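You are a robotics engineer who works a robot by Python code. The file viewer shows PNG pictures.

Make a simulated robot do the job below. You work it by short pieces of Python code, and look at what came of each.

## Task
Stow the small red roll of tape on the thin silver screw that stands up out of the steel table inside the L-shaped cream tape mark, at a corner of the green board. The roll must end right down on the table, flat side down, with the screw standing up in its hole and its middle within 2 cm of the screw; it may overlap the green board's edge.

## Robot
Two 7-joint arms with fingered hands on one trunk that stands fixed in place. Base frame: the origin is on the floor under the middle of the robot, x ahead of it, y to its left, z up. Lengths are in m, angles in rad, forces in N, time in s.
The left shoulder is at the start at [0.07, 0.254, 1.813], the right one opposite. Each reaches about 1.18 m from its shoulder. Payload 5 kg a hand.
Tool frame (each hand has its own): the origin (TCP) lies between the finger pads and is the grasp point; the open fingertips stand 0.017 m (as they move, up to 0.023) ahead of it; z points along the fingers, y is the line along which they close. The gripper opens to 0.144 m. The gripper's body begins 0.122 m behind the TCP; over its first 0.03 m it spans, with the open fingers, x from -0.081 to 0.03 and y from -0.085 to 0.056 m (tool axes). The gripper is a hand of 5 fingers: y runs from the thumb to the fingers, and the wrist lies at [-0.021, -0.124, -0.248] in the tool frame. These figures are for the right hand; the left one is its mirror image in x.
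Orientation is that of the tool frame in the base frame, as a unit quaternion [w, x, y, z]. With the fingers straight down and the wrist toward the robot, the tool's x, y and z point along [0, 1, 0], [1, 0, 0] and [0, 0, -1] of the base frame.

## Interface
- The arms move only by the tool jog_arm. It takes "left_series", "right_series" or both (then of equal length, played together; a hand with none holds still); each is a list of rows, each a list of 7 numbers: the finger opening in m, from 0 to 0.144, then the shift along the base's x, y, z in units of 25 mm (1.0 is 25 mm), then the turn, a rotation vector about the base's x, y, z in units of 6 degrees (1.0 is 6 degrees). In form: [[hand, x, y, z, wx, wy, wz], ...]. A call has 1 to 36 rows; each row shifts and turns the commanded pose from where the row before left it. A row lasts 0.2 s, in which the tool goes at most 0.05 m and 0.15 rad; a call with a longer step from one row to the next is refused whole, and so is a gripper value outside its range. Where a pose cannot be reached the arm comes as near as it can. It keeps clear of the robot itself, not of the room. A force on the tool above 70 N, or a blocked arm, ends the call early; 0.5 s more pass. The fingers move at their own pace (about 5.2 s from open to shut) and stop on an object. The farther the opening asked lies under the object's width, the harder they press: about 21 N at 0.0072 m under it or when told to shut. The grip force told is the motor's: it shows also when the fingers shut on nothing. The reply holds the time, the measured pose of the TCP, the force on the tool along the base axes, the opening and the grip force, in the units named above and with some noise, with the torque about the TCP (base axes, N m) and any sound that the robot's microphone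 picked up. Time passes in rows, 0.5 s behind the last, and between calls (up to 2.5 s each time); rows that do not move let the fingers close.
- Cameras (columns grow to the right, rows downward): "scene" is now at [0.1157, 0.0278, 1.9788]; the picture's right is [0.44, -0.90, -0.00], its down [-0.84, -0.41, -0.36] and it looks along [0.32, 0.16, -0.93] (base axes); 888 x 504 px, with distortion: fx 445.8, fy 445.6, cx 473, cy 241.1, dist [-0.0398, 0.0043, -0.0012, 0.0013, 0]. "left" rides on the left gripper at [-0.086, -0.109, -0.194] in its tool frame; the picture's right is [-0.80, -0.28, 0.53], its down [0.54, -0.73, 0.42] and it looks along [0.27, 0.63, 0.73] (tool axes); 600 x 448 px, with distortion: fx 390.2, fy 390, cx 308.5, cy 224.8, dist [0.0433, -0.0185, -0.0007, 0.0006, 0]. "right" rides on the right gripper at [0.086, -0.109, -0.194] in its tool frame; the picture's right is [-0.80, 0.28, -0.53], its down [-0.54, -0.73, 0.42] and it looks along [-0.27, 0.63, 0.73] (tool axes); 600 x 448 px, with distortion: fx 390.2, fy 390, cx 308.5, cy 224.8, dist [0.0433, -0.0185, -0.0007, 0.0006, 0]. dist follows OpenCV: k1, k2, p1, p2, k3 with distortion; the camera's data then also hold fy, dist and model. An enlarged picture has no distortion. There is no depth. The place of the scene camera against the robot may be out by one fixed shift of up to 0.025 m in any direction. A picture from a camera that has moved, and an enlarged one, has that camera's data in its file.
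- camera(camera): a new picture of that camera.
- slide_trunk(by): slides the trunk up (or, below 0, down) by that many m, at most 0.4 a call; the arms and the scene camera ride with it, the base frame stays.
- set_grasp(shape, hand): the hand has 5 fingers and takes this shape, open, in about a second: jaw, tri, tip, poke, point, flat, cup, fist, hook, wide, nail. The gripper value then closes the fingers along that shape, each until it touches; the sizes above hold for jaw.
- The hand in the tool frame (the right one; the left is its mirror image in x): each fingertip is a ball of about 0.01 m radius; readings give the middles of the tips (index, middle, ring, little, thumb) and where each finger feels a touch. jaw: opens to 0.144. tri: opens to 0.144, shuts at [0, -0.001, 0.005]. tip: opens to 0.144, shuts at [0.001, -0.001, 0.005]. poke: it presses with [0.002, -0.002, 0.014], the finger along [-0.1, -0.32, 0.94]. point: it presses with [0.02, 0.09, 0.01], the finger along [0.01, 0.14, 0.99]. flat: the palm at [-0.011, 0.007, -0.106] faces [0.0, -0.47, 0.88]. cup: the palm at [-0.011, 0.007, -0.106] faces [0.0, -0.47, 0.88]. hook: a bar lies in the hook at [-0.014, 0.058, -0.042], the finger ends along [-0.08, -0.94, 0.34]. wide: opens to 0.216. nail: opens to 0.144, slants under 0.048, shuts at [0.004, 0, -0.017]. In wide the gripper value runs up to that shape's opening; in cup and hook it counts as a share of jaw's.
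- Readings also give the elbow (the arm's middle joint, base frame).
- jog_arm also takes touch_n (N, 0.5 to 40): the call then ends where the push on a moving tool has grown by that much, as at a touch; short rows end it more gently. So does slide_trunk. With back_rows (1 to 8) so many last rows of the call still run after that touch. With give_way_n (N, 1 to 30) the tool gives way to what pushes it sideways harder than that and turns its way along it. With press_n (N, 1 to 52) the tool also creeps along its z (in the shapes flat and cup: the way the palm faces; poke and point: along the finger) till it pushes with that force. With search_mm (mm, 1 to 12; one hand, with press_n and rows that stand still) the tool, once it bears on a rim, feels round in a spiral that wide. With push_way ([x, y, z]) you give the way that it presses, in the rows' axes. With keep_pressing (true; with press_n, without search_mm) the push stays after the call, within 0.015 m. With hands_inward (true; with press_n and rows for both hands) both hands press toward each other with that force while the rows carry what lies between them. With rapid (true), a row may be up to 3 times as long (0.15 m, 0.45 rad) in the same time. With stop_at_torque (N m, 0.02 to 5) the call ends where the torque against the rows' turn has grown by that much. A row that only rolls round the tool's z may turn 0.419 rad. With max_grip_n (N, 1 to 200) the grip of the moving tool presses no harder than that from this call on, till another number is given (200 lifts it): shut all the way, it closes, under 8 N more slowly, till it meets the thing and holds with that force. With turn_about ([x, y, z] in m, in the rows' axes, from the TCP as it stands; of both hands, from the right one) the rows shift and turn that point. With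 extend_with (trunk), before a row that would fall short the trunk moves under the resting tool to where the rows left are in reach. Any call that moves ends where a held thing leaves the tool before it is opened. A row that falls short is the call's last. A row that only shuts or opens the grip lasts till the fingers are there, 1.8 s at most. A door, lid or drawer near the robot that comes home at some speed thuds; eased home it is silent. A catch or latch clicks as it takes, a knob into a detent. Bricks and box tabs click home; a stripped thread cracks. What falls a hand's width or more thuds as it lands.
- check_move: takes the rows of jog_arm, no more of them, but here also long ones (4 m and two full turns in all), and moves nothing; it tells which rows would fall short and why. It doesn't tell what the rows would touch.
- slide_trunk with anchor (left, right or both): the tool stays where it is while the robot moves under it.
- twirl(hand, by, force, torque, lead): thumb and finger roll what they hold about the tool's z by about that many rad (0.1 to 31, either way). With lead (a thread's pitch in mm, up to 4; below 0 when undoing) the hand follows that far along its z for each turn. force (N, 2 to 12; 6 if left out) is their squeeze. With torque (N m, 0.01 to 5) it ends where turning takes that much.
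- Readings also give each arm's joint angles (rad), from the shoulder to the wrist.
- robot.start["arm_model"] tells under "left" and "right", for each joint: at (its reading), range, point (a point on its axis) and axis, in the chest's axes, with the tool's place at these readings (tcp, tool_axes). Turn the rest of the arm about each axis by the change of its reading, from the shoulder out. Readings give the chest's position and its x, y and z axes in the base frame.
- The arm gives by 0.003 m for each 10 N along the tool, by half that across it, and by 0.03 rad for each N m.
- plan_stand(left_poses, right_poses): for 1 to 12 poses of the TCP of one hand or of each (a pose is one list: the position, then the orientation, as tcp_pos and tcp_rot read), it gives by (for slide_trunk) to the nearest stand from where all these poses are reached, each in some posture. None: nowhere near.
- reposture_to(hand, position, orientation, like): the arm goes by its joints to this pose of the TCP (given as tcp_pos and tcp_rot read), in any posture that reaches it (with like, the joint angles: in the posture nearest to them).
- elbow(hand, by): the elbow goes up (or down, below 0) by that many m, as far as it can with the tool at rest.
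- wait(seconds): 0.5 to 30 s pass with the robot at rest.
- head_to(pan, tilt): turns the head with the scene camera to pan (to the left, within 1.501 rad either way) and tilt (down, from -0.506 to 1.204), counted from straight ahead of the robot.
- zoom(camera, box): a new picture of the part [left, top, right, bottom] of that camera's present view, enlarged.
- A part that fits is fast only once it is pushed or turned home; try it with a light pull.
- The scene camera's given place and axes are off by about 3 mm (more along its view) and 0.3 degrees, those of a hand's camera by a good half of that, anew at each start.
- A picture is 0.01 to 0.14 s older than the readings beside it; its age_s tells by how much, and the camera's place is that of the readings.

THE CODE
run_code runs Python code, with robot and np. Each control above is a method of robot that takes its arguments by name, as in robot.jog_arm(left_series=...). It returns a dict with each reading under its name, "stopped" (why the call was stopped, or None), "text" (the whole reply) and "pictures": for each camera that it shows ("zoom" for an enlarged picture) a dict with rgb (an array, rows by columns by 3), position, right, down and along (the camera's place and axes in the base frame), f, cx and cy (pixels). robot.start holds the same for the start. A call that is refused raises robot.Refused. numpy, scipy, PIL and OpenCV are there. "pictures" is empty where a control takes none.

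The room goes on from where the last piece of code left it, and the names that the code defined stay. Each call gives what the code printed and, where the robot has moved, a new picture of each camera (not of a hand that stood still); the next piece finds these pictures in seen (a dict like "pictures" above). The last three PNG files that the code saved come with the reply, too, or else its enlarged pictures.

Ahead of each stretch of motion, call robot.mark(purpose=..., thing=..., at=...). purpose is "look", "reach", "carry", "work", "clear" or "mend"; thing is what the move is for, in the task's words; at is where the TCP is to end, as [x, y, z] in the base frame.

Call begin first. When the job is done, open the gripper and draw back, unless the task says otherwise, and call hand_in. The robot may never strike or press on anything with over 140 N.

Request:
begin()

```text
The code runs in /workdir/runs/start0.
time: 0.0
left_tcp_pos: [0.7164, 0.1953, 1.183]
left_tcp_rot: [-0.001, 0.707, 0.707, 0.0]
left_wrist_force: [0.1, -0.3, 0.3]
left_torque: [0.02, 0.0, -0.01]
left_finger_gap: 0.1439
left_grip_force: 0.1
left_shape: jaw
left_fingertips: [[-0.0089, 0.0808, 0.005], [0.0163, 0.0816, 0.0059], [0.0384, 0.0829, 0.0002], [0.0609, 0.0802, -0.0263], [-0.0001, -0.0825, 0.0026]]
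left_joint angles: [0.234, 0.382, -0.48, 1.716, 0.127, -1.175, 0.545]
left_elbow: [0.2032, 0.4146, 1.3907]
right_tcp_pos: [0.5924, -0.3817, 1.1772]
right_tcp_rot: [0.0, 0.707, 0.707, -0.001]
right_wrist_force: [0.4, -1.0, 0.4]
right_torque: [-0.02, 0.07, 0.03]
right_finger_gap: 0.144
right_grip_force: 0.0
right_shape: jaw
right_fingertips: [[0.0092, 0.0809, 0.0054], [-0.0158, 0.0813, 0.0063], [-0.0392, 0.0837, -0.0005], [-0.0616, 0.0804, -0.0259], [0.0005, -0.0829, 0.0035]]
right_joint angles: [-0.168, 0.37, 0.054, 1.937, 0.325, -1.117, 0.093]
right_elbow: [0.0316, -0.4243, 1.3765]
trunk travel left (down, up): [-0.91, 0.03]
chest position: [0.0069, -0.0004, 1.8123]
chest axes: [[1.0, -0.0002, -0.0038], [0.0002, 1.0, 0.0005], [0.0038, -0.0005, 1.0]]
head pan, tilt: [0.459, 1.201]
at 0 s; pictures: scene, right, left
```

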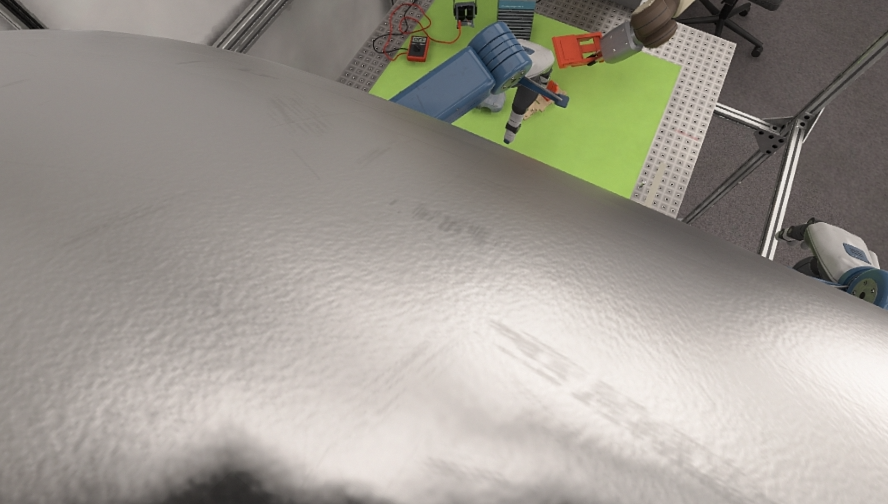

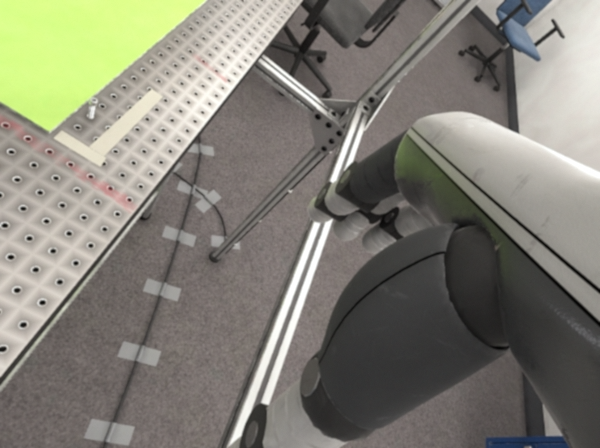

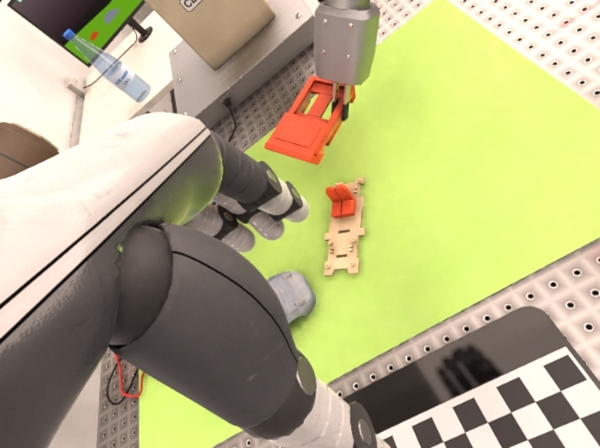

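```python
from PIL import Image
print(robot.start.keys())
print(robot.start['arm_model'])
for k,p in robot.start['pictures'].items():
    print(k,{a:b for a,b in p.items() if a!='rgb'})
z=robot.zoom(camera='scene',box=[330,0,760,245])
print(z['text'])
Image.fromarray(z['pictures']['zoom']['rgb']).save('z1.png')
z=robot.zoom(camera='right',box=[20,50,200,185])
Image.fromarray(z['pictures']['zoom']['rgb']).save('z2.png')
```

```text
dict_keys(['stopped', 'text', 'time', 'left_tcp_pos', 'left_tcp_rot', 'left_wrist_force', 'left_torque', 'left_finger_gap', 'left_grip_force', 'left_shape', 'left_fingertips', 'left_joint angles', 'left_elbow', 'right_tcp_pos', 'right_tcp_rot', 'right_wrist_force', 'right_torque', 'right_finger_gap', 'right_grip_force', 'right_shape', 'right_fingertips', 'right_joint angles', 'right_elbow', 'trunk travel left (down, up)', 'chest position', 'chest axes', 'head pan, tilt', 'pictures', 'arm_model'])
{'left': {'at': [0.23475, 0.38258, -0.47944, 1.71583, 0.12811, -1.17408, 0.54384], 'range': [[-1.15192, 2.96706], [-0.40143, 2.56563], [-2.56563, 2.56563], [0.03491, 2.51327], [-2.86234, 2.86234], [-2.00713, 2.00713], [-3.00197, 3.00197]], 'point': [[0.0631, 0.1726, 0.0006], [0.0631, 0.2546, 0.0006], [0.0939, 0.307, -0.126], [0.1974, 0.4141, -0.4199], [0.3287, 0.3589, -0.4272], [0.5818, 0.2187, -0.3766], [0.6152, 0.2187, -0.4203]], 'axis': [[0.0, -1.0, 0.0005], [0.9717, 0.0001, 0.2362], [-0.2192, -0.3729, 0.9016], [-0.3699, -0.8233, -0.4304], [-0.8617, 0.4773, -0.1724], [-0.4113, -0.8558, -0.3137], [-0.6071, 0.0005, 0.7946]], 'slides': [False, False, False, False, False, False, False], 'tcp': [0.7078, 0.1972, -0.624], 'tool_axes': [[0.0001, 1.0, -0.0005], [1.0, -0.0001, 0.0067], [0.0067, -0.0005, -1.0]]}, 'right': {'at': [-0.16825, 0.37018, 0.05358, 1.93784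, 0.32411, -1.11771, 0.09303], 'range': [[-1.15192, 2.96706], [-0.40143, 2.56563], [-2.56563, 2.56563], [0.03491, 2.51327], [-2.86234, 2.86234], [-2.00713, 2.00713], [-3.00197, 3.00197]], 'point': [[0.0631, -0.1708, 0.0008], [0.0631, -0.2528, 0.0008], [0.0416, -0.3037, -0.1283], [0.0264, -0.4241, -0.4346], [0.1689, -0.4251, -0.4396], [0.456, -0.4007, -0.3823], [0.4894, -0.4007, -0.426]], 'axis': [[0.0, -1.0, 0.0005], [-0.9865, 0.0001, 0.1637], [-0.1527, -0.3623, -0.9195], [0.0063, -0.9307, 0.3657], [0.9772, 0.0833, 0.1952], [0.0735, -0.9957, 0.0568], [0.6068, -0.0006, -0.7949]], 'slides': [False, False, False, False, False, False, False], 'tcp': [0.5819, -0.3795, -0.6297], 'tool_axes': [[0.0003, 1.0, -0.0005], [1.0, -0.0003, 0.0062], [0.0062, -0.0005, -1.0]]}}
scene {'position': array([0.1157, 0.0278, 1.9788]), 'right': array([ 0.4436, -0.8962, -0.0021]), 'down': array([-0.8367, -0.4132, -0.3594]), 'along': array([ 0.3212,  0.1612, -0.9332]), 'f': 445.8, 'cx': 473.0, 'cy': 241.1, 'fy': 445.6, 'dist': array([-0.0398,  0.0043, -0.0012,  0.0013,  0.    ]), 'model': 'radial', 'age_s': 0.045}
right {'position': array([ 0.4818, -0.2946,  1.3713]), 'right': array([ 0.2839, -0.7971,  0.5329]), 'down': array([-0.7265, -0.5415, -0.4231]), 'along': array([ 0.6258, -0.2671, -0.7328]), 'f': 390.2, 'cx': 308.5, 'cy': 224.8, 'fy': 390.0, 'dist': array([ 0.0433, -0.0185, -0.0007,  0.0006,  0.    ]), 'model': 'radial', 'age_s': 0.032}
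left {'position': array([0.6082, 0.109 , 1.3763]), 'right': array([-0.2855, -0.7953, -0.5349]), 'down': array([-0.7257,  0.5439, -0.4212]), 'along': array([ 0.626 ,  0.2679, -0.7324]), 'f': 390.2, 'cx': 308.5, 'cy': 224.8, 'fy': 390.0, 'dist': array([ 0.0433, -0.0185, -0.0007,  0.0006,  0.    ]), 'model': 'radial', 'age_s': 0.034}
2.01 times; it has an f, cx and cy of its own
at 0 s; pictures: z1.png, z2.png
```

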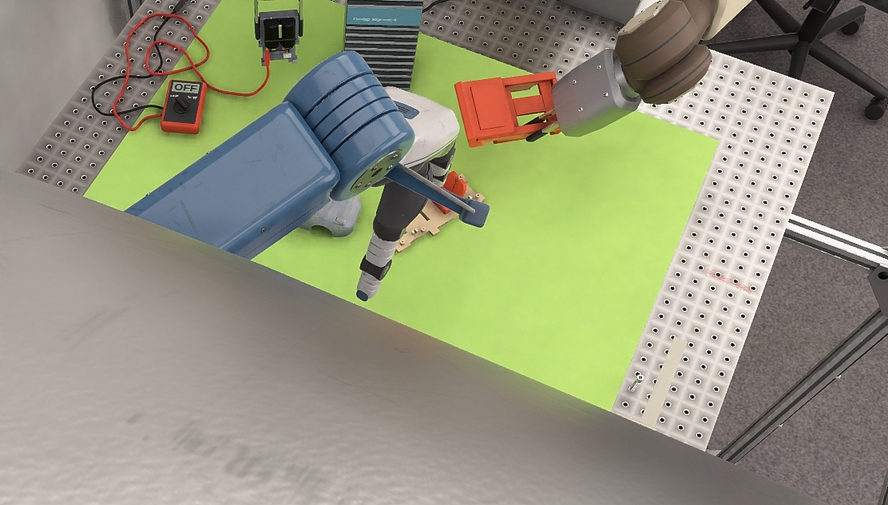

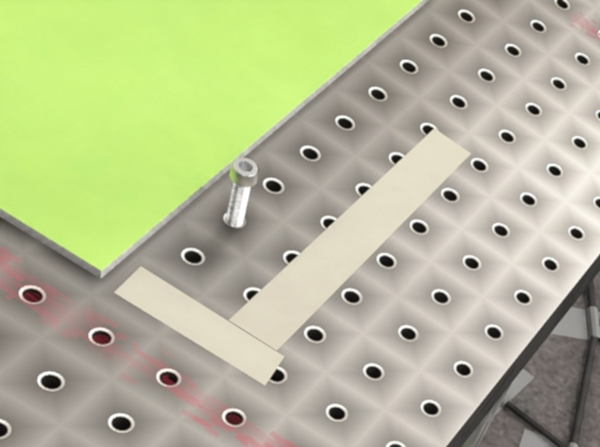

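```python
robot.mark(purpose='look',thing='small red roll of tape',at=[0.5924,-0.3817,1.1772])
r=robot.head_to(pan=0.2,tilt=0.85)
print(r['text'])
```

```text
time: 1.2
left_tcp_pos: [0.7163, 0.1953, 1.183]
left_tcp_rot: [-0.001, 0.707, 0.707, 0.0]
left_wrist_force: [0.0, 0.8, -0.2]
left_torque: [-0.02, -0.02, 0.02]
left_finger_gap: 0.1439
left_grip_force: 0.1
left_shape: jaw
left_fingertips: [[-0.0089, 0.0808, 0.005], [0.0163, 0.0816, 0.0059], [0.0384, 0.0829, 0.0002], [0.0609, 0.0802, -0.0263], [-0.0001, -0.0825, 0.0026]]
left_joint angles: [0.236, 0.382, -0.48, 1.716, 0.127, -1.175, 0.545]
left_elbow: [0.2032, 0.4146, 1.3907]
right_tcp_pos: [0.5924, -0.3818, 1.177]
right_tcp_rot: [-0.001, 0.707, 0.707, 0.0]
right_wrist_force: [-0.6, -0.3, -0.2]
right_torque: [0.01, 0.01, 0.02]
right_finger_gap: 0.144
right_grip_force: 0.1
right_shape: jaw
right_fingertips: [[0.0092, 0.0809, 0.0054], [-0.0158, 0.0813, 0.0063], [-0.0392, 0.0837, -0.0005], [-0.0616, 0.0804, -0.0259], [0.0005, -0.0829, 0.0035]]
right_joint angles: [-0.168, 0.37, 0.054, 1.937, 0.325, -1.119, 0.093]
right_elbow: [0.0316, -0.4243, 1.3765]
trunk travel left (down, up): [-0.91, 0.03]
chest position: [0.0068, -0.0004, 1.8122]
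chest axes: [[1.0, 0.0, -0.0038], [0.0, 1.0, 0.0005], [0.0038, -0.0005, 1.0]]
head pan, tilt: [0.202, 0.852]
at 1 s; pictures: scene
```

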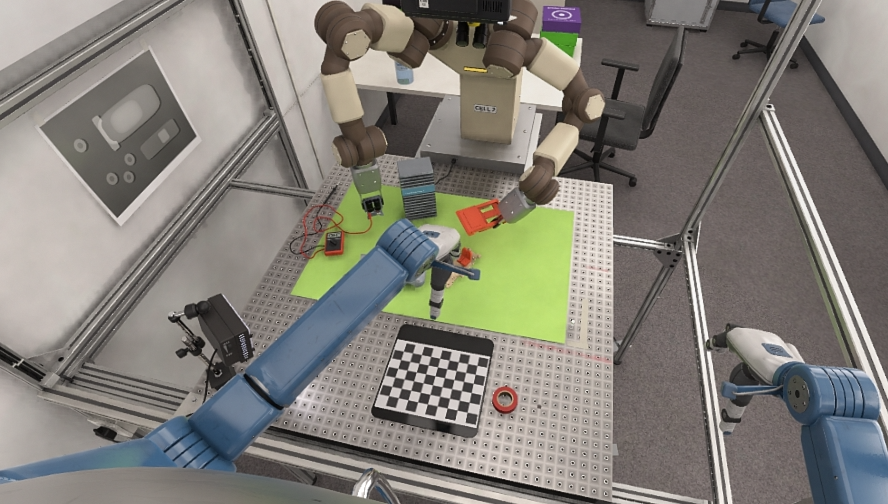

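```python
S0=seen['scene']
print({a:b for a,b in S0.items() if a!='rgb'})
def zm(cam,box,name):
    z=robot.zoom(camera=cam,box=box)
    p=z['pictures']['zoom']
    Image.fromarray(p['rgb']).save(name)
    print(z['text'],{a:b for a,b in p.items() if a!='rgb'},p['rgb'].shape)
    return p
Za=zm('scene',[440,290,740,460],'z1.png')
Zroll=zm('scene',[440,358,588,442],'z2.png')
Zscrew=zm('scene',[500,285,648,369],'z3.png')
```

```text
{'position': array([0.1502, 0.018 , 2.0068]), 'right': array([ 0.2011, -0.9796, -0.0013]), 'down': array([-0.7394, -0.151 , -0.6561]), 'along': array([ 0.6425,  0.1329, -0.7546]), 'f': 445.8, 'cx': 473.0, 'cy': 241.1, 'fy': 445.6, 'dist': array([-0.0398,  0.0043, -0.0012,  0.0013,  0.    ]), 'model': 'radial', 'age_s': 0.048}
2.88 times; it has an f, cx and cy of its own {'position': array([0.1502, 0.018 , 2.0068]), 'right': array([ 0.2011, -0.9796, -0.0013]), 'down': array([-0.7394, -0.151 , -0.6561]), 'along': array([ 0.6425,  0.1329, -0.7546]), 'f': 1282.2, 'cx': 99.6, 'cy': -141.0, 'age_s': 0.048} (505, 888, 3)
5.87 times; it has an f, cx and cy of its own {'position': array([0.1502, 0.018 , 2.0068]), 'right': array([ 0.2011, -0.9796, -0.0013]), 'down': array([-0.7394, -0.151 , -0.6561]), 'along': array([ 0.6425,  0.1329, -0.7546]), 'f': 2615.9, 'cx': 201.1, 'cy': -689.0, 'age_s': 0.048} (505, 888, 3)
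5.92 times; it has an f, cx and cy of its own {'position': array([0.1502, 0.018 , 2.0068]), 'right': array([ 0.2011, -0.9796, -0.0013]), 'down': array([-0.7394, -0.151 , -0.6561]), 'along': array([ 0.6425,  0.1329, -0.7546]), 'f': 2638.3, 'cx': -158.3, 'cy': -260.3, 'age_s': 0.048} (505, 888, 3)
at 1 s; pictures: z1.png, z2.png, z3.png
```

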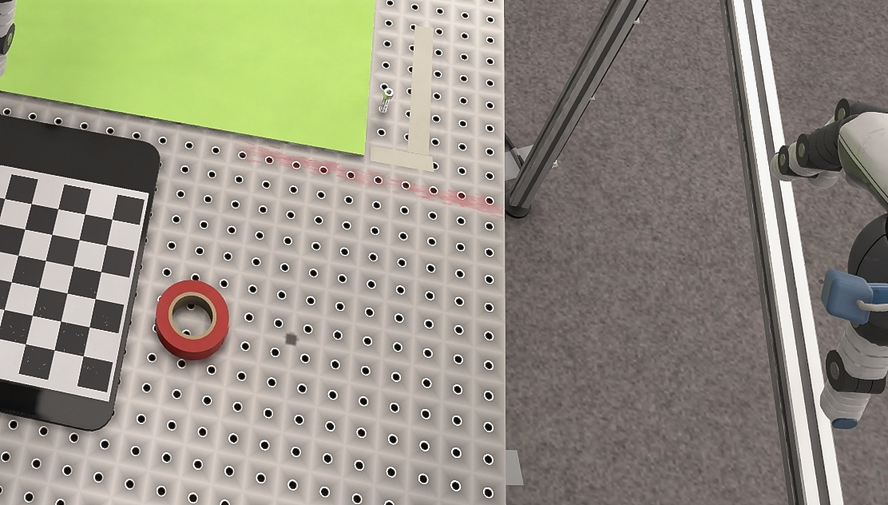

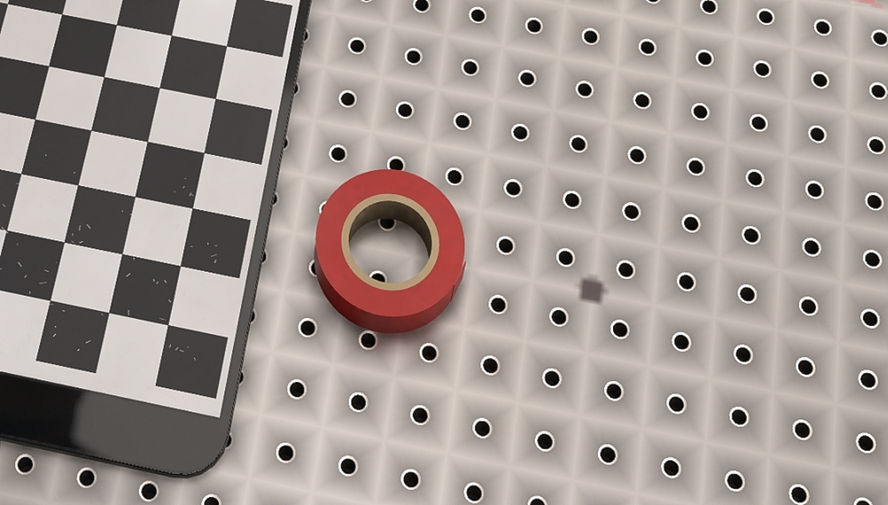

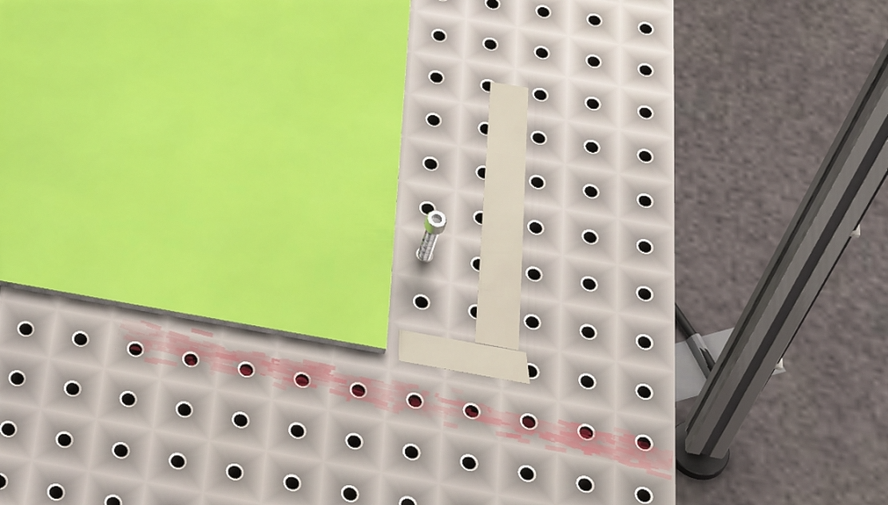

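```python
import cv2
from scipy.spatial.transform import Rotation as Rot
def ray(p,u,v):
    if 'dist' in p:
        K=np.array([[p['f'],0,p['cx']],[0,p.get('fy',p['f']),p['cy']],[0,0,1]])
        x,y=cv2.undistortPoints(np.array([[[u,v]]],float),K,np.array(p['dist']))[0,0]
    else:
        x,y=(u-p['cx'])/p['f'],(v-p['cy'])/p['f']
    d=x*np.array(p['right'])+y*np.array(p['down'])+np.array(p['along'])
    return np.array(p['position']),d/np.linalg.norm(d)
def onz(p,u,v,z):
    o,d=ray(p,u,v); return o+d*(z-o[2])/d[2]
def tri(*rs):
    A=np.zeros((3,3));b=np.zeros(3)
    for o,d in rs:
        M=np.eye(3)-np.outer(d,d);A+=M;b+=M@o
    x=np.linalg.solve(A,b)
    return x,[np.linalg.norm(np.cross(x-o,d)) for o,d in rs]
def proj(p,X):
    X=np.atleast_2d(X)-p['position']
    c=np.stack([X@p['right'],X@p['down'],X@p['along']],1)
    if 'dist' in p:
        K=np.array([[p['f'],0,p['cx']],[0,p.get('fy',p['f']),p['cy']],[0,0,1]])
        return cv2.projectPoints(c,np.zeros(3),np.zeros(3),K,np.array(p['dist']))[0][:,0]
    return np.stack([c[:,0]/c[:,2]*p['f']+p['cx'],c[:,1]/c[:,2]*p['f']+p['cy']],1)
Zr=zm('right',[20,50,200,185],'z1.png')
Zl=zm('left',[400,230,600,380],'z2.png')
Zs2=zm('scene',[420,290,568,374],'z3.png')
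for n,a,b in [('screw base',(425,256),(234,220)),('screw top',(436,219),(246,167)),('board corner',(385,348),(101,271)),('tape far R',(528,87),(471,153)),('tape near R',(529,383),(267,386)),('hole',(421,302),(192,257))]:
    print(n,tri(ray(Zscrew,*a),ray(Zr,*b)))
```

```text
3.33 times; it has an f, cx and cy of its own {'position': array([ 0.482 , -0.2948,  1.3713]), 'right': array([ 0.2846, -0.7973,  0.5322]), 'down': array([-0.7268, -0.5414, -0.4226]), 'along': array([ 0.6252, -0.2666, -0.7336]), 'f': 1301.3, 'cx': 952.2, 'cy': 576.7, 'age_s': 0.035} (447, 600, 3)
3.00 times; it has an f, cx and cy of its own {'position': array([0.6084, 0.1089, 1.3763]), 'right': array([-0.2859, -0.7951, -0.535 ]), 'down': array([-0.7262,  0.544 , -0.4203]), 'along': array([ 0.6253,  0.2684, -0.7329]), 'f': 1170.2, 'cx': -265.0, 'cy': -15.6, 'age_s': 0.037} (447, 600, 3)
5.95 times; it has an f, cx and cy of its own {'position': array([0.1502, 0.018 , 2.0068]), 'right': array([ 0.2011, -0.9796, -0.0013]), 'down': array([-0.7394, -0.151 , -0.6561]), 'along': array([ 0.6425,  0.1329, -0.7546]), 'f': 2652.4, 'cx': 318.5, 'cy': -291.4, 'age_s': 0.048} (505, 888, 3)
screw base (array([ 0.83494313, -0.12496058,  0.89027122]), [np.float64(0.0006234611291179519), np.float64(0.0006234611291179591)])
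screw top (array([ 0.83637406, -0.12476309,  0.92187719]), [np.float64(0.0006972739850724014), np.float64(0.0006972739850724511)])
board corner (array([ 0.77942137, -0.1091033 ,  0.8941366 ]), [np.float64(0.0010739908371246228), np.float64(0.0010739908371246532)])
tape far R (array([ 0.9441111 , -0.17026984,  0.88790954]), [np.float64(0.0006289353362239665), np.float64(0.000628935336223869)])
tape near R (array([ 0.7788784 , -0.17653064,  0.88728335]), [np.float64(0.000875731110035638), np.float64(0.000875731110035704)])
hole (array([ 0.80975038, -0.12461592,  0.88945686]), [np.float64(0.0010101945617950693), np.float64(0.0010101945617952014)])
at 1 s; pictures: z1.png, z2.png, z3.png
```

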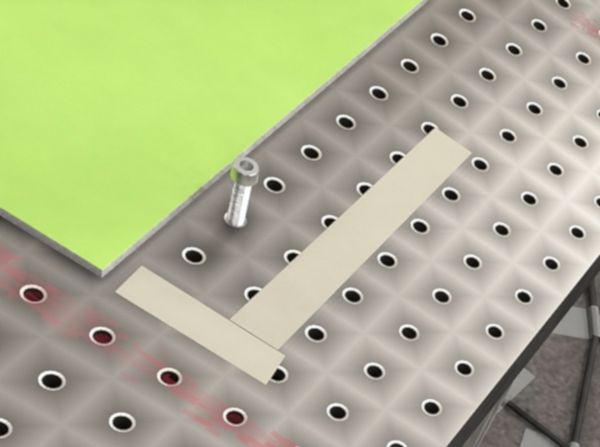

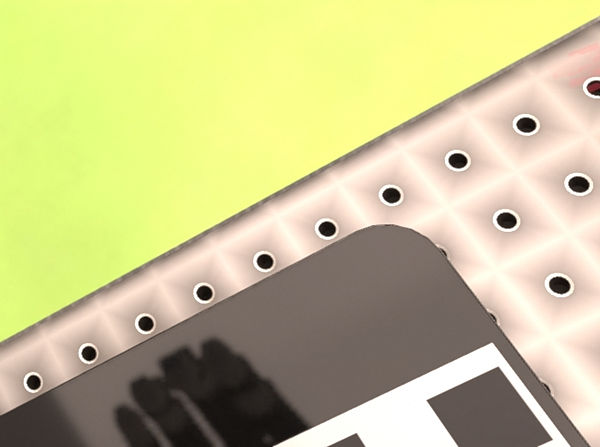

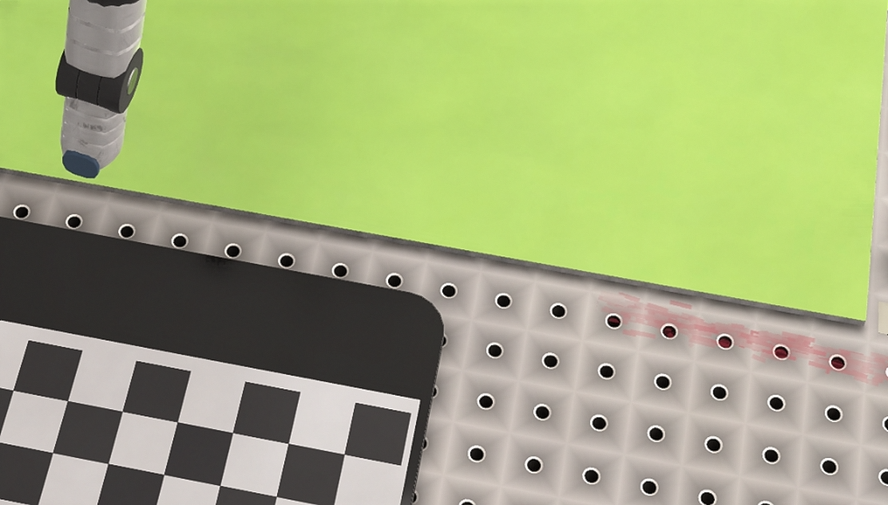

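```python
from scipy.optimize import least_squares
from scipy import ndimage as ndi
def holes(p,thr=60,amin=25,amax=900):
    g=p['rgb'].astype(float).max(2)
    lab,n=ndi.label(g<thr)
    out=[]
    for i,sl in enumerate(ndi.find_objects(lab)):
        m=lab[sl]==i+1;a=m.sum();h,w=m.shape
        if a<amin or a>amax or max(h,w)>2.2*min(h,w) or a<0.55*h*w: continue
        if sl[0].start<2 or sl[1].start<2 or sl[0].stop>g.shape[0]-2 or sl[1].stop>g.shape[1]-2: continue
        yy,xx=np.nonzero(m);out.append((xx.mean()+sl[1].start,yy.mean()+sl[0].start,a))
    return np.array(out)
def gridfit(p,z=0.889,org=(0.835,-0.125),**k):
    H=holes(p,**k)
    P=np.array([onz(p,u,v,z)[:2] for u,v,a in H])
    best=None
    for s in np.arange(0.0235,0.027,0.0001):
        for th in np.arange(-0.04,0.04,0.004):
            R=np.array([[np.cos(th),-np.sin(th)],[np.sin(th),np.cos(th)]])
            q=(P-P.mean(0))@R/s
            e=np.exp(2j*np.pi*q).mean(0)
            sc=abs(e).sum()
            if best is None or sc>best[0]: best=(sc,s,th,P.mean(0)+R@(np.angle(e)/2/np.pi*s))
    sc,s,th,o=best
    def mod(x,ij):
        R=np.array([[np.cos(x[1]),-np.sin(x[1])],[np.sin(x[1]),np.cos(x[1])]])
        return x[2:4]+x[0]*ij@R.T
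    x=np.array([s,th,*o])
    R=np.array([[np.cos(th),-np.sin(th)],[np.sin(th),np.cos(th)]])
    ij=np.round((P-o)@R/s)
    ok=np.linalg.norm(mod(x,ij)-P,axis=1)<0.002
    x=least_squares(lambda x:(mod(x,ij[ok])-P[ok]).ravel(),x,loss='soft_l1',f_scale=0.0003).x
    ij0=np.round((np.array(org)-o)@R/s)
    print('n',ok.sum(),len(ok),'pitch %.5f th %.4f'%(x[0],x[1]),'org',mod(x,ij0[None])[0].round(4),'rms',np.std(mod(x,ij[ok])-P[ok]).round(5))
    zz=p['position'][2]-(p['position'][2]-z)*0.025/x[0]
    o2=p['position'][:2]+(mod(x,ij0[None])[0]-p['position'][:2])*0.025/x[0]
    print('   if 25mm: z',round(zz,4),'org',o2.round(4))
    return H[ok],ij[ok]-ij0
G={}
for n,p in dict(Zr=Zr,Zl=Zl,Zs2=Zs2,Zscrew=Zscrew,Zroll=Zroll).items():
    print(n);G[n]=gridfit(p)
```

```text
Zr
n 46 46 pitch 0.02597 th -0.0015 org [ 0.8357 -0.1245] rms 0.00032
   if 25mm: z 0.9071 org [ 0.8224 -0.1309]
Zl
n 12 12 pitch 0.02593 th -0.0013 org [ 0.8329 -0.1336] rms 2e-05
   if 25mm: z 0.9064 org [ 0.8248 -0.1249]
Zs2
n 30 30 pitch 0.02595 th -0.0015 org [ 0.8374 -0.1254] rms 9e-05
   if 25mm: z 0.9301 org [ 0.8121 -0.1201]
Zscrew
n 63 63 pitch 0.02587 th 0.0004 org [ 0.8371 -0.1248] rms 0.00028
   if 25mm: z 0.9267 org [ 0.8139 -0.12  ]
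Zroll
n 82 82 pitch 0.02590 th 0.0003 org [ 0.8373 -0.125 ] rms 0.00016
   if 25mm: z 0.9277 org [ 0.8135 -0.1201]
at 1 s; pictures: none, as the robot has not moved
```

```python
ZT=0.8995
off=np.array([0.8281-0.8240,-0.1284+0.1222,ZT-0.9106])
def cor(p):
    q=dict(p);q['position']=p['position']+off;return q
Zc=cor(Zroll)
im=Zroll['rgb'].astype(int)
red=(im[...,0]>im[...,1]*1.7)&(im[...,0]>70)
lab,n=ndi.label(red);m=lab==np.argmax(np.bincount(lab.ravel())[1:])+1
cs,hi=cv2.findContours(m.astype(np.uint8),cv2.RETR_CCOMP,cv2.CHAIN_APPROX_NONE)
cs=sorted(cs,key=len,reverse=True)
outer,inner=cs[0][:,0],cs[1][:,0]
def circ(P):
    A=np.c_[2*P,np.ones(len(P))];s=np.linalg.lstsq(A,(P**2).sum(1),rcond=None)[0]
    return s[:2],np.sqrt(s[2]+s[:2]@s[:2])
for h in (0.015,0.018,0.02,0.022):
    ci=circ(np.array([onz(Zc,u,v,ZT+h)[:2] for u,v in inner]))
    co=circ(np.array([onz(Zc,u,v,ZT+h)[:2] for u,v in outer if v<240]))
    cb=circ(np.array([onz(Zc,u,v,ZT)[:2] for u,v in outer if v>268]))
    print(h,ci,co,cb)
print('hole',onz(Zc,349,241,ZT+0.019),onz(Zc,432,243,ZT+0.019))
print('checker edge',onz(Zc,309,0,ZT+0.005),onz(Zc,265,250,ZT+0.005),onz(Zc,230,437,ZT+0.005))
Zs=cor(Zscrew)
print('board corner',onz(Zs,385,348,ZT+0.004),onz(Zs,385,353,ZT),onz(Zs,397,200,ZT+0.004))
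for n,a,b in [('screw base',(425,256),(235,220)),('screw top',(436,219),(247,167)),('board corner',(385,348),(102,271))]:
    print(n,tri(ray(Zs,*a),ray(Zr,*b)))
Sc=cor(S0)
for n,uv in dict(tableNR=(612,498),tableFR=(612,185),tableNL=(265,430)).items(): print(n,onz(Sc,*uv,ZT))
A=zm('scene',[560,0,888,260],'z1.png')
B=zm('scene',[520,260,888,504],'z2.png')
C=zm('scene',[420,130,660,290],'z3.png')
```

```text
0.015 (array([0.58560413, 0.02118844]), np.float64(0.02073411950725336)) (array([0.58566143, 0.02122775]), np.float64(0.030803236825865426)) (array([0.5838223 , 0.02046866]), np.float64(0.03031838018908242))
0.018 (array([0.58440739, 0.02116239]), np.float64(0.020676588654015785)) (array([0.58446454, 0.02120159]), np.float64(0.030717767245314304)) (array([0.5838223 , 0.02046866]), np.float64(0.03031838018908242))
0.02 (array([0.58360957, 0.02114502]), np.float64(0.02063823475186486)) (array([0.58366661, 0.02118415]), np.float64(0.030660787524955328)) (array([0.5838223 , 0.02046866]), np.float64(0.03031838018908242))
0.022 (array([0.58281174, 0.02112765]), np.float64(0.02059988084970422)) (array([0.58286868, 0.02116671]), np.float64(0.030603807804605317)) (array([0.5838223 , 0.02046866]), np.float64(0.03031838018908242))
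hole [0.58063127 0.03778473 0.9185    ] [0.58673453 0.00377288 0.9185    ]
checker edge [0.69085619 0.07382958 0.9045    ] [0.57528559 0.07215772 0.9045    ] [0.4978037  0.07186211 0.9045    ]
board corner [ 0.77315559 -0.11312342  0.9035    ] [ 0.77287803 -0.11375484  0.8995    ] [ 0.8526117  -0.11336715  0.9035    ]
screw base (array([ 0.82704729, -0.12867924,  0.90014943]), [np.float64(0.00014522405377143512), np.float64(0.00014522405377121776)])
screw top (array([ 0.82837546, -0.1285002 ,  0.93122684]), [np.float64(4.3299130547483515e-05), np.float64(4.3299130547466703e-05)])
board corner (array([ 0.77282164, -0.11307628,  0.90358081]), [np.float64(0.00025182581863178374), np.float64(0.0002518258186318989)])
tableNR [ 0.415712   -0.24397083  0.8995    ]
tableFR [ 1.4567341 -0.23993    0.8995   ]
tableNL [0.39443278 0.57557015 0.8995    ]
1.87 times; it has an f, cx and cy of its own {'position': array([0.1502, 0.018 , 2.0068]), 'right': array([ 0.2011, -0.9796, -0.0013]), 'down': array([-0.7394, -0.151 , -0.6561]), 'along': array([ 0.6425,  0.1329, -0.7546]), 'f': 832.0, 'cx': -39.7, 'cy': 467.2, 'age_s': 0.048} (505, 888, 3)
1.96 times; it has an f, cx and cy of its own {'position': array([0.1502, 0.018 , 2.0068]), 'right': array([ 0.2011, -0.9796, -0.0013]), 'down': array([-0.7394, -0.151 , -0.6561]), 'along': array([ 0.6425,  0.1329, -0.7546]), 'f': 875.4, 'cx': -27.7, 'cy': -37.2, 'age_s': 0.048} (505, 888, 3)
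3.13 times; it has an f, cx and cy of its own {'position': array([0.1502, 0.018 , 2.0068]), 'right': array([ 0.2011, -0.9796, -0.0013]), 'down': array([-0.7394, -0.151 , -0.6561]), 'along': array([ 0.6425,  0.1329, -0.7546]), 'f': 1395.9, 'cx': 232.3, 'cy': 350.1, 'age_s': 0.048} (505, 888, 3)
at 1 s; pictures: z1.png, z2.png, z3.png
```

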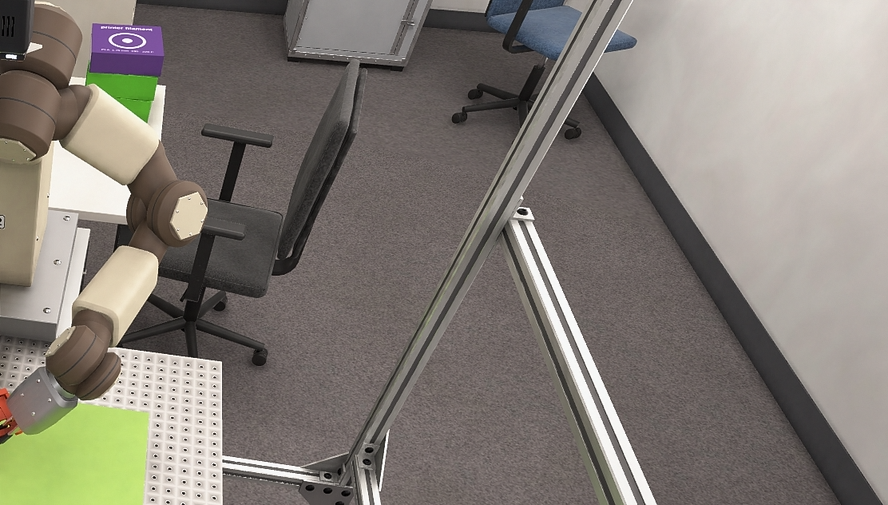

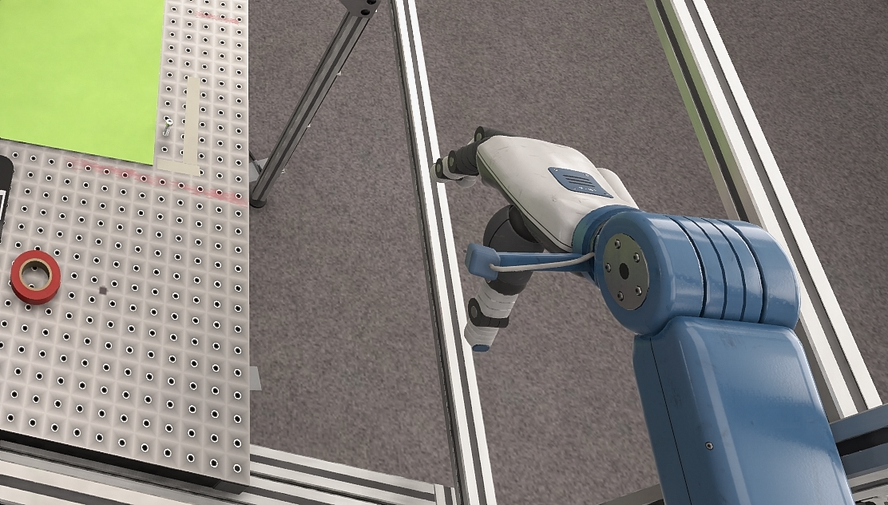

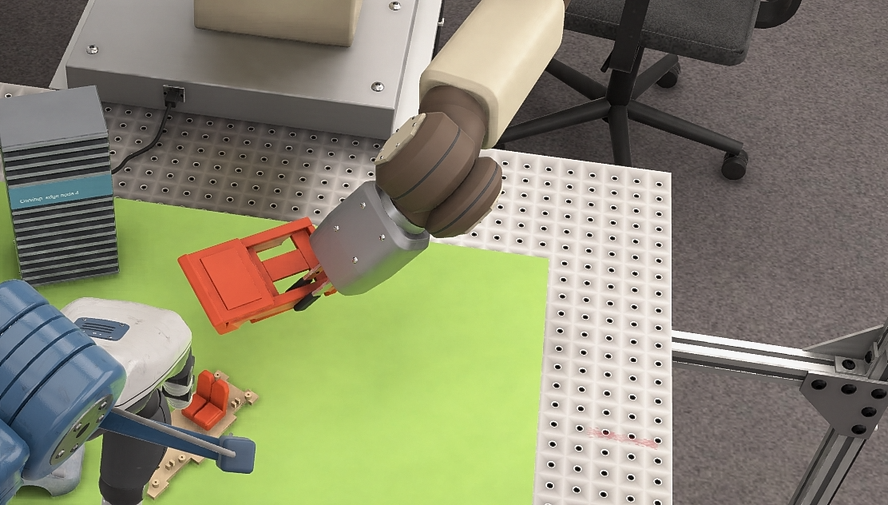

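```python
R0=robot.start['pictures']['right']
print('bracket',tri(ray(Sc,668,250),ray(R0,328,128)))
pb=tri(ray(Sc,690,238),ray(R0,368,103));print('post',pb)
o,d=ray(Sc,768,108); t=(pb[0][1]-o[1])/d[1]; print('upper rail',o+t*d)
o,d=ray(Sc,886,365); t=(pb[0][1]-o[1])/d[1]; print('upper rail',o+t*d)
L0=robot.start['pictures']['left']
print('other robot gripper',tri(ray(Sc,497,225),ray(L0,345,118)))
print('seat',tri(ray(Sc,467,252),ray(L0,338,190)))
q0=[0,0.70711,0.70711,0]
roll=np.array([0.584,0.021]);screw=np.array([0.828,-0.1285])
poses=[[0.584,0.024,0.923]+q0,[0.584,0.024,0.99]+q0,[0.828,-0.13,0.99]+q0,[0.828,-0.13,0.92]+q0]
print(robot.plan_stand(right_poses=poses)['text'])
cur=np.array(r['right_tcp_pos'])
rows=[];pp=cur
for p in [poses[1],poses[0],poses[1],poses[2],poses[3]]:
    rows.append([0.09,*((np.array(p[:3])-pp)/0.025),0,0,0]);pp=np.array(p[:3])
print(robot.check_move(right_series=rows)['text'])
```

```text
bracket (array([ 1.28545394, -0.46406183,  0.78147324]), [np.float64(2.7271747294292064e-05), np.float64(2.72717472940414e-05)])
post (array([ 1.17918026, -0.46504664,  0.96484043]), [np.float64(0.0010474529533559586), np.float64(0.0010474529533560132)])
upper rail [ 1.14864758 -0.46504664  1.44373648]
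upper rail [ 0.50344878 -0.46504664  1.46443159]
other robot gripper (array([1.16445394, 0.13986681, 0.91032292]), [np.float64(0.0009468483042189321), np.float64(0.0009468483042188818)])
seat (array([1.02006795, 0.20858718, 0.92316392]), [np.float64(0.0014742410035482466), np.float64(0.001474241003548178)])
by: -0.3
every row is in reach
right fingertips at the last pose, as now bent (base frame): [[0.906, -0.119, 0.916], [0.907, -0.144, 0.915], [0.908, -0.167, 0.921], [0.905, -0.189, 0.947], [0.742, -0.128, 0.918]]
at 1 s; pictures: scene
```

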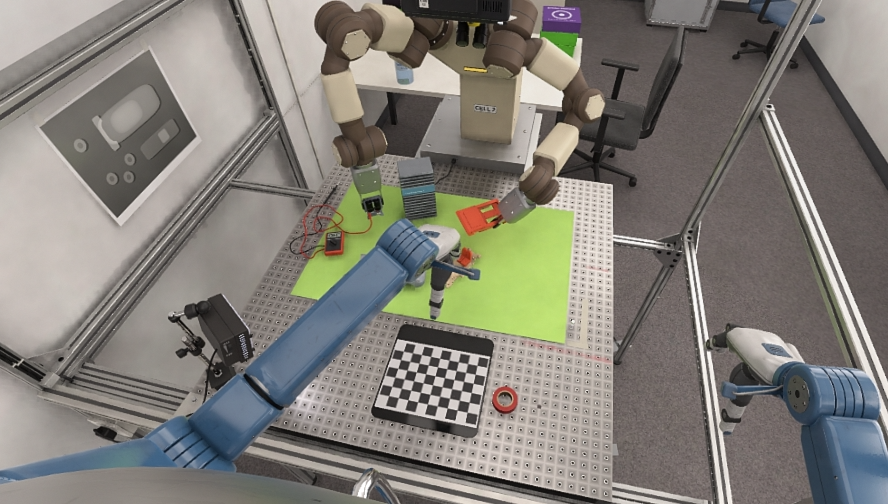

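```python
A=zm('scene',[740,340,888,504],'z1.png')
B=zm('scene',[250,380,720,504],'z2.png')
```

```text
2.88 times; it has an f, cx and cy of its own {'position': array([0.1502, 0.018 , 2.0068]), 'right': array([ 0.2011, -0.9796, -0.0013]), 'down': array([-0.7394, -0.151 , -0.6561]), 'along': array([ 0.6425,  0.1329, -0.7546]), 'f': 1283.5, 'cx': -569.1, 'cy': -289.9, 'age_s': 0.048} (505, 888, 3)
1.84 times; it has an f, cx and cy of its own {'position': array([0.1502, 0.018 , 2.0068]), 'right': array([ 0.2011, -0.9796, -0.0013]), 'down': array([-0.7394, -0.151 , -0.6561]), 'along': array([ 0.6425,  0.1329, -0.7546]), 'f': 820.7, 'cx': 422.1, 'cy': -24.9, 'age_s': 0.048} (505, 888, 3)
at 1 s; pictures: z1.png, z2.png
```

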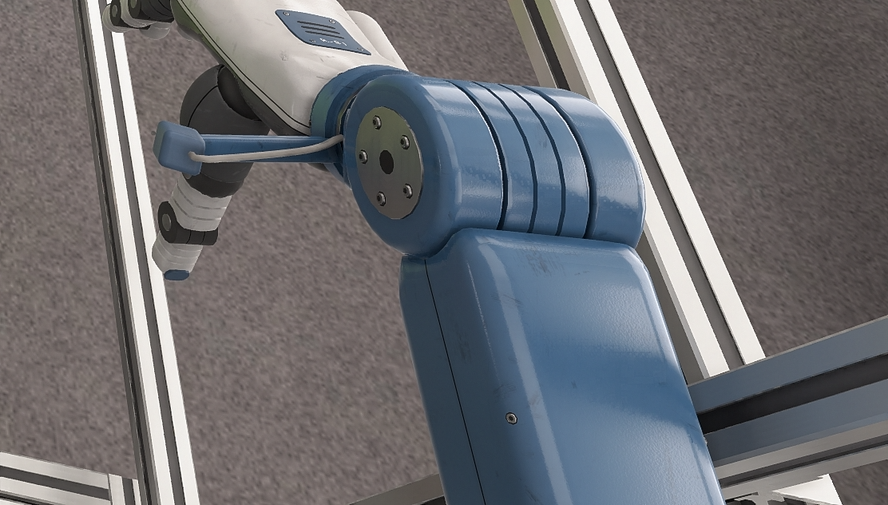

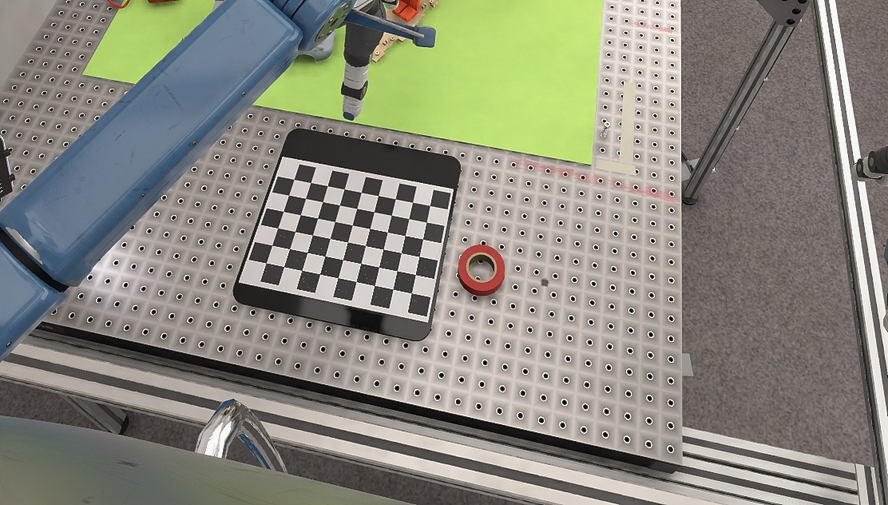

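```python
from math import comb
def bez(P,n,ease=True):
    P=np.array(P,float);k=len(P)-1
    t=np.linspace(0,1,400)
    C=sum(comb(k,i)*(t**i*(1-t)**(k-i))[:,None]*P[i] for i in range(k+1))
    s=np.r_[0,np.cumsum(np.linalg.norm(np.diff(C,axis=0),axis=1))];s/=s[-1]
    u=np.linspace(0,1,n+1)
    if ease:u=0.25*u+0.75*(3*u**2-2*u**3)
    return np.stack([np.interp(u,s,C[:,j]) for j in range(3)],1),u
def mkrows(P,n,g,rot=(0,0,0)):
    C,u=bez(P,n)
    return [[float(g),*map(float,d/0.025),*map(float,np.array(rot)*du/6.0)] for d,du in zip(np.diff(C,axis=0),np.diff(u))]
def show(r):
    print('stopped',r['stopped'])
    print('\n'.join(l for l in r['text'].split('\n') if not l.startswith('left_') or l.startswith('left_tcp_pos')))
pre=np.array([0.584,0.024,0.985])
robot.mark(purpose='reach',thing='small red roll of tape',at=[0.584,0.024,0.923])
r=robot.set_grasp(shape='tri',hand='right')
cur=np.array(r['right_tcp_pos'])
rows=mkrows([cur,cur+[0,0.2,0],pre+[0,0,0.11],pre],15,0.092)
print(max(np.linalg.norm(x[1:4]) for x in rows)*0.025)
r=robot.jog_arm(right_series=rows)
show(r)
```

```text
0.04422571297619487
stopped None
time: 6.2
left_tcp_pos: [0.717, 0.1972, 1.183]
right_tcp_pos: [0.5813, 0.0249, 0.9858]
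right_tcp_rot: [0.0, 0.707, 0.707, -0.001]
right_wrist_force: [-0.6, -0.2, 0.5]
right_torque: [0.01, -0.01, 0.01]
right_finger_gap: 0.0925
right_grip_force: 0.0
right_shape: tri
right_fingertips: [[0.012, 0.0557, 0.0059], [-0.0133, 0.0561, 0.0058], [-0.0349, -0.01, -0.0774], [-0.0523, -0.0124, -0.0877], [-0.0005, -0.0571, 0.0035]]
right_joint angles: [0.106, 0.11, -0.791, 1.389, -0.377, -0.956, 0.974]
right_elbow: [0.1451, -0.283, 1.3498]
right joints allow a turn about the tool's z of: [0.524, -1.222]
trunk travel left (down, up): [-0.91, 0.03]
chest position: [0.0084, 0.0026, 1.811]
chest axes: [[1.0, 0.0, -0.0041], [0.0, 1.0, -0.001], [0.0041, 0.001, 1.0]]
head pan, tilt: [0.202, 0.852]
at 6 s; pictures: scene, right
```

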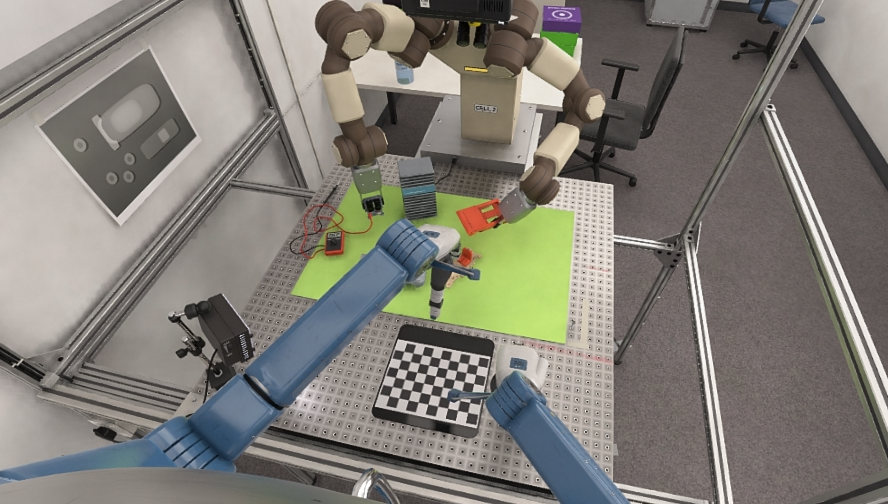

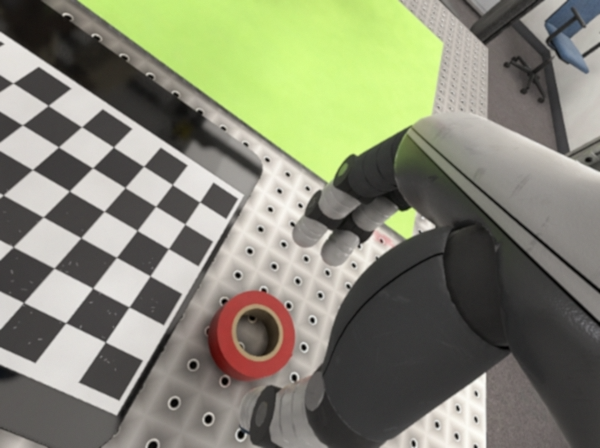

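```python
Zh=zm('right',[170,270,340,397],'z1.png')
def redcont(p):
    im=p['rgb'].astype(int)
    red=(im[...,0]>im[...,1]*1.6)&(im[...,0]>60)
    lab,n=ndi.label(red);m=lab==np.argmax(np.bincount(lab.ravel())[1:])+1
    cs,hi=cv2.findContours(m.astype(np.uint8),cv2.RETR_CCOMP,cv2.CHAIN_APPROX_NONE)
    return [c[:,0] for c in sorted(cs,key=len,reverse=True)]
cs=redcont(Zh)
for h in (0.018,0.019,0.02):
    print(h,circ(np.array([onz(Zh,u,v,ZT+h)[:2] for u,v in cs[1]])))
def overlay(p,c,R,name,ro=0.0305,ri=0.0173,h=0.019,extra=()):
    im=p['rgb'].copy();a=np.linspace(0,2*np.pi,90)
    for rr,zz in ((ro,h/2),(ro,-h/2),(ri,h/2),(ri,-h/2)):
        P=np.array(c)+np.stack([rr*np.cos(a),rr*np.sin(a),0*a+zz],1)@R.T
        for u,v in proj(p,P): cv2.circle(im,(int(round(u)),int(round(v))),1,(0,255,255),-1)
    for e in extra:
        u,v=proj(p,np.array(e))[0];cv2.drawMarker(im,(int(round(u)),int(round(v))),(0,0,255),cv2.MARKER_CROSS,12,1)
    Image.fromarray(im).save(name)
overlay(Zh,[0.584,0.021,ZT+0.0095],np.eye(3),'z1.png')
gridfit(Zh,z=ZT,org=(0.828,-0.1285),thr=50,amax=1500);
```

```text
3.54 times; it has an f, cx and cy of its own {'position': array([0.4721, 0.1106, 1.1798]), 'right': array([ 0.2827, -0.7966,  0.5343]), 'down': array([-0.7271, -0.5413, -0.4224]), 'along': array([ 0.6257, -0.2691, -0.7322]), 'f': 1382.7, 'cx': 488.4, 'cy': -159.6, 'age_s': 0.025} (447, 600, 3)
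0.018 (array([0.58395444, 0.02056125]), np.float64(0.020640287153901222))
0.019 (array([0.58352801, 0.02090452]), np.float64(0.02056159753455383))
0.02 (array([0.58310157, 0.02124778]), np.float64(0.02048290791520819))
n 11 11 pitch 0.02546 th -0.0036 org [ 0.8278 -0.13  ] rms 0.0002
   if 25mm: z 0.9046 org [ 0.8214 -0.1256]
at 6 s; pictures: z1.png
```

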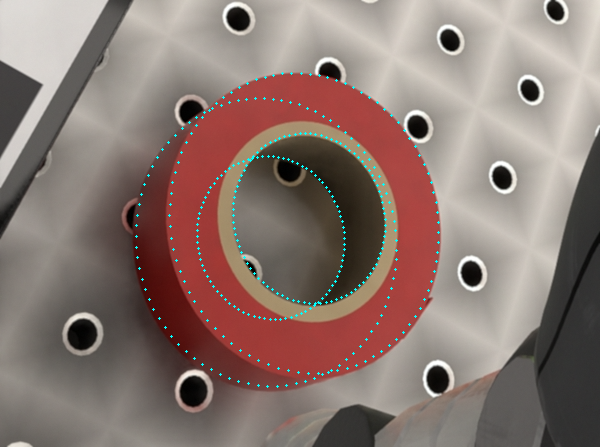

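```python
tg=np.array([0.584,0.0215,0.9185])
robot.mark(purpose='reach',thing='small red roll of tape',at=tg.tolist())
cur=np.array(r['right_tcp_pos'])
rows=mkrows([cur,[tg[0],tg[1],0.96],[tg[0],tg[1],0.94],tg],10,0.078)
r=robot.jog_arm(right_series=rows,touch_n=5)
show(r)
if r['stopped'] is None and np.linalg.norm(np.array(r['right_tcp_pos'])-tg)<0.004:
    r=robot.jog_arm(right_series=[[0.05,0,0,0,0,0,0]]*2,max_grip_n=10)
    show(r)
```

```text
stopped None
time: 9.5
left_tcp_pos: [0.717, 0.1971, 1.1831]
right_tcp_pos: [0.5849, 0.0215, 0.9195]
right_tcp_rot: [-0.001, 0.707, 0.707, -0.001]
right_wrist_force: [-0.8, 0.3, 0.1]
right_torque: [-0.02, -0.02, -0.01]
right_finger_gap: 0.0776
right_grip_force: 0.0
right_shape: tri
right_fingertips: [[0.0124, 0.048, 0.0061], [-0.0131, 0.0491, 0.0057], [-0.0349, -0.01, -0.0774], [-0.0513, -0.0116, -0.0879], [0.0008, -0.05, 0.0037]]
right_joint angles: [0.14, 0.065, -0.794, 1.161, -0.442, -0.799, 1.065]
right_elbow: [0.1599, -0.2584, 1.3509]
right joints allow a turn about the tool's z of: [0.349, -1.047]
trunk travel left (down, up): [-0.91, 0.03]
chest position: [0.0085, 0.0026, 1.8115]
chest axes: [[1.0, 0.0, -0.0042], [0.0, 1.0, -0.001], [0.0042, 0.001, 1.0]]
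head pan, tilt: [0.202, 0.852]
stopped None
time: 11.2
left_tcp_pos: [0.7169, 0.1972, 1.1832]
right_tcp_pos: [0.5849, 0.0217, 0.9196]
right_tcp_rot: [0.0, 0.707, 0.707, -0.001]
right_wrist_force: [-0.7, 0.8, -0.9]
right_mean force: [-0.17, 0.01, 0.24]
right_torque: [0.0, -0.01, -0.02]
right_finger_gap: 0.0556
right_grip_force: 9.7
right_shape: tri
right_fingertips: [[0.0121, 0.0367, 0.0045], [-0.012, 0.0364, 0.0047], [-0.0348, -0.0097, -0.0887], [-0.0516, -0.0092, -0.0971], [0.0002, -0.0386, 0.0038]]
right_touch: [[0.011, 0.0298, 0.0052], [-0.0093, 0.0291, 0.0056], -, -, [0.0013, -0.0298, 0.0035]]
right_joint angles: [0.14, 0.065, -0.794, 1.161, -0.443, -0.799, 1.065]
right_elbow: [0.1599, -0.2584, 1.3509]
right joints allow a turn about the tool's z of: [0.349, -1.047]
trunk travel left (down, up): [-0.91, 0.03]
chest position: [0.0084, 0.0027, 1.8115]
chest axes: [[1.0, 0.0, -0.0041], [0.0, 1.0, -0.001], [0.0041, 0.001, 1.0]]
head pan, tilt: [0.202, 0.852]
at 11 s; pictures: scene, right
```

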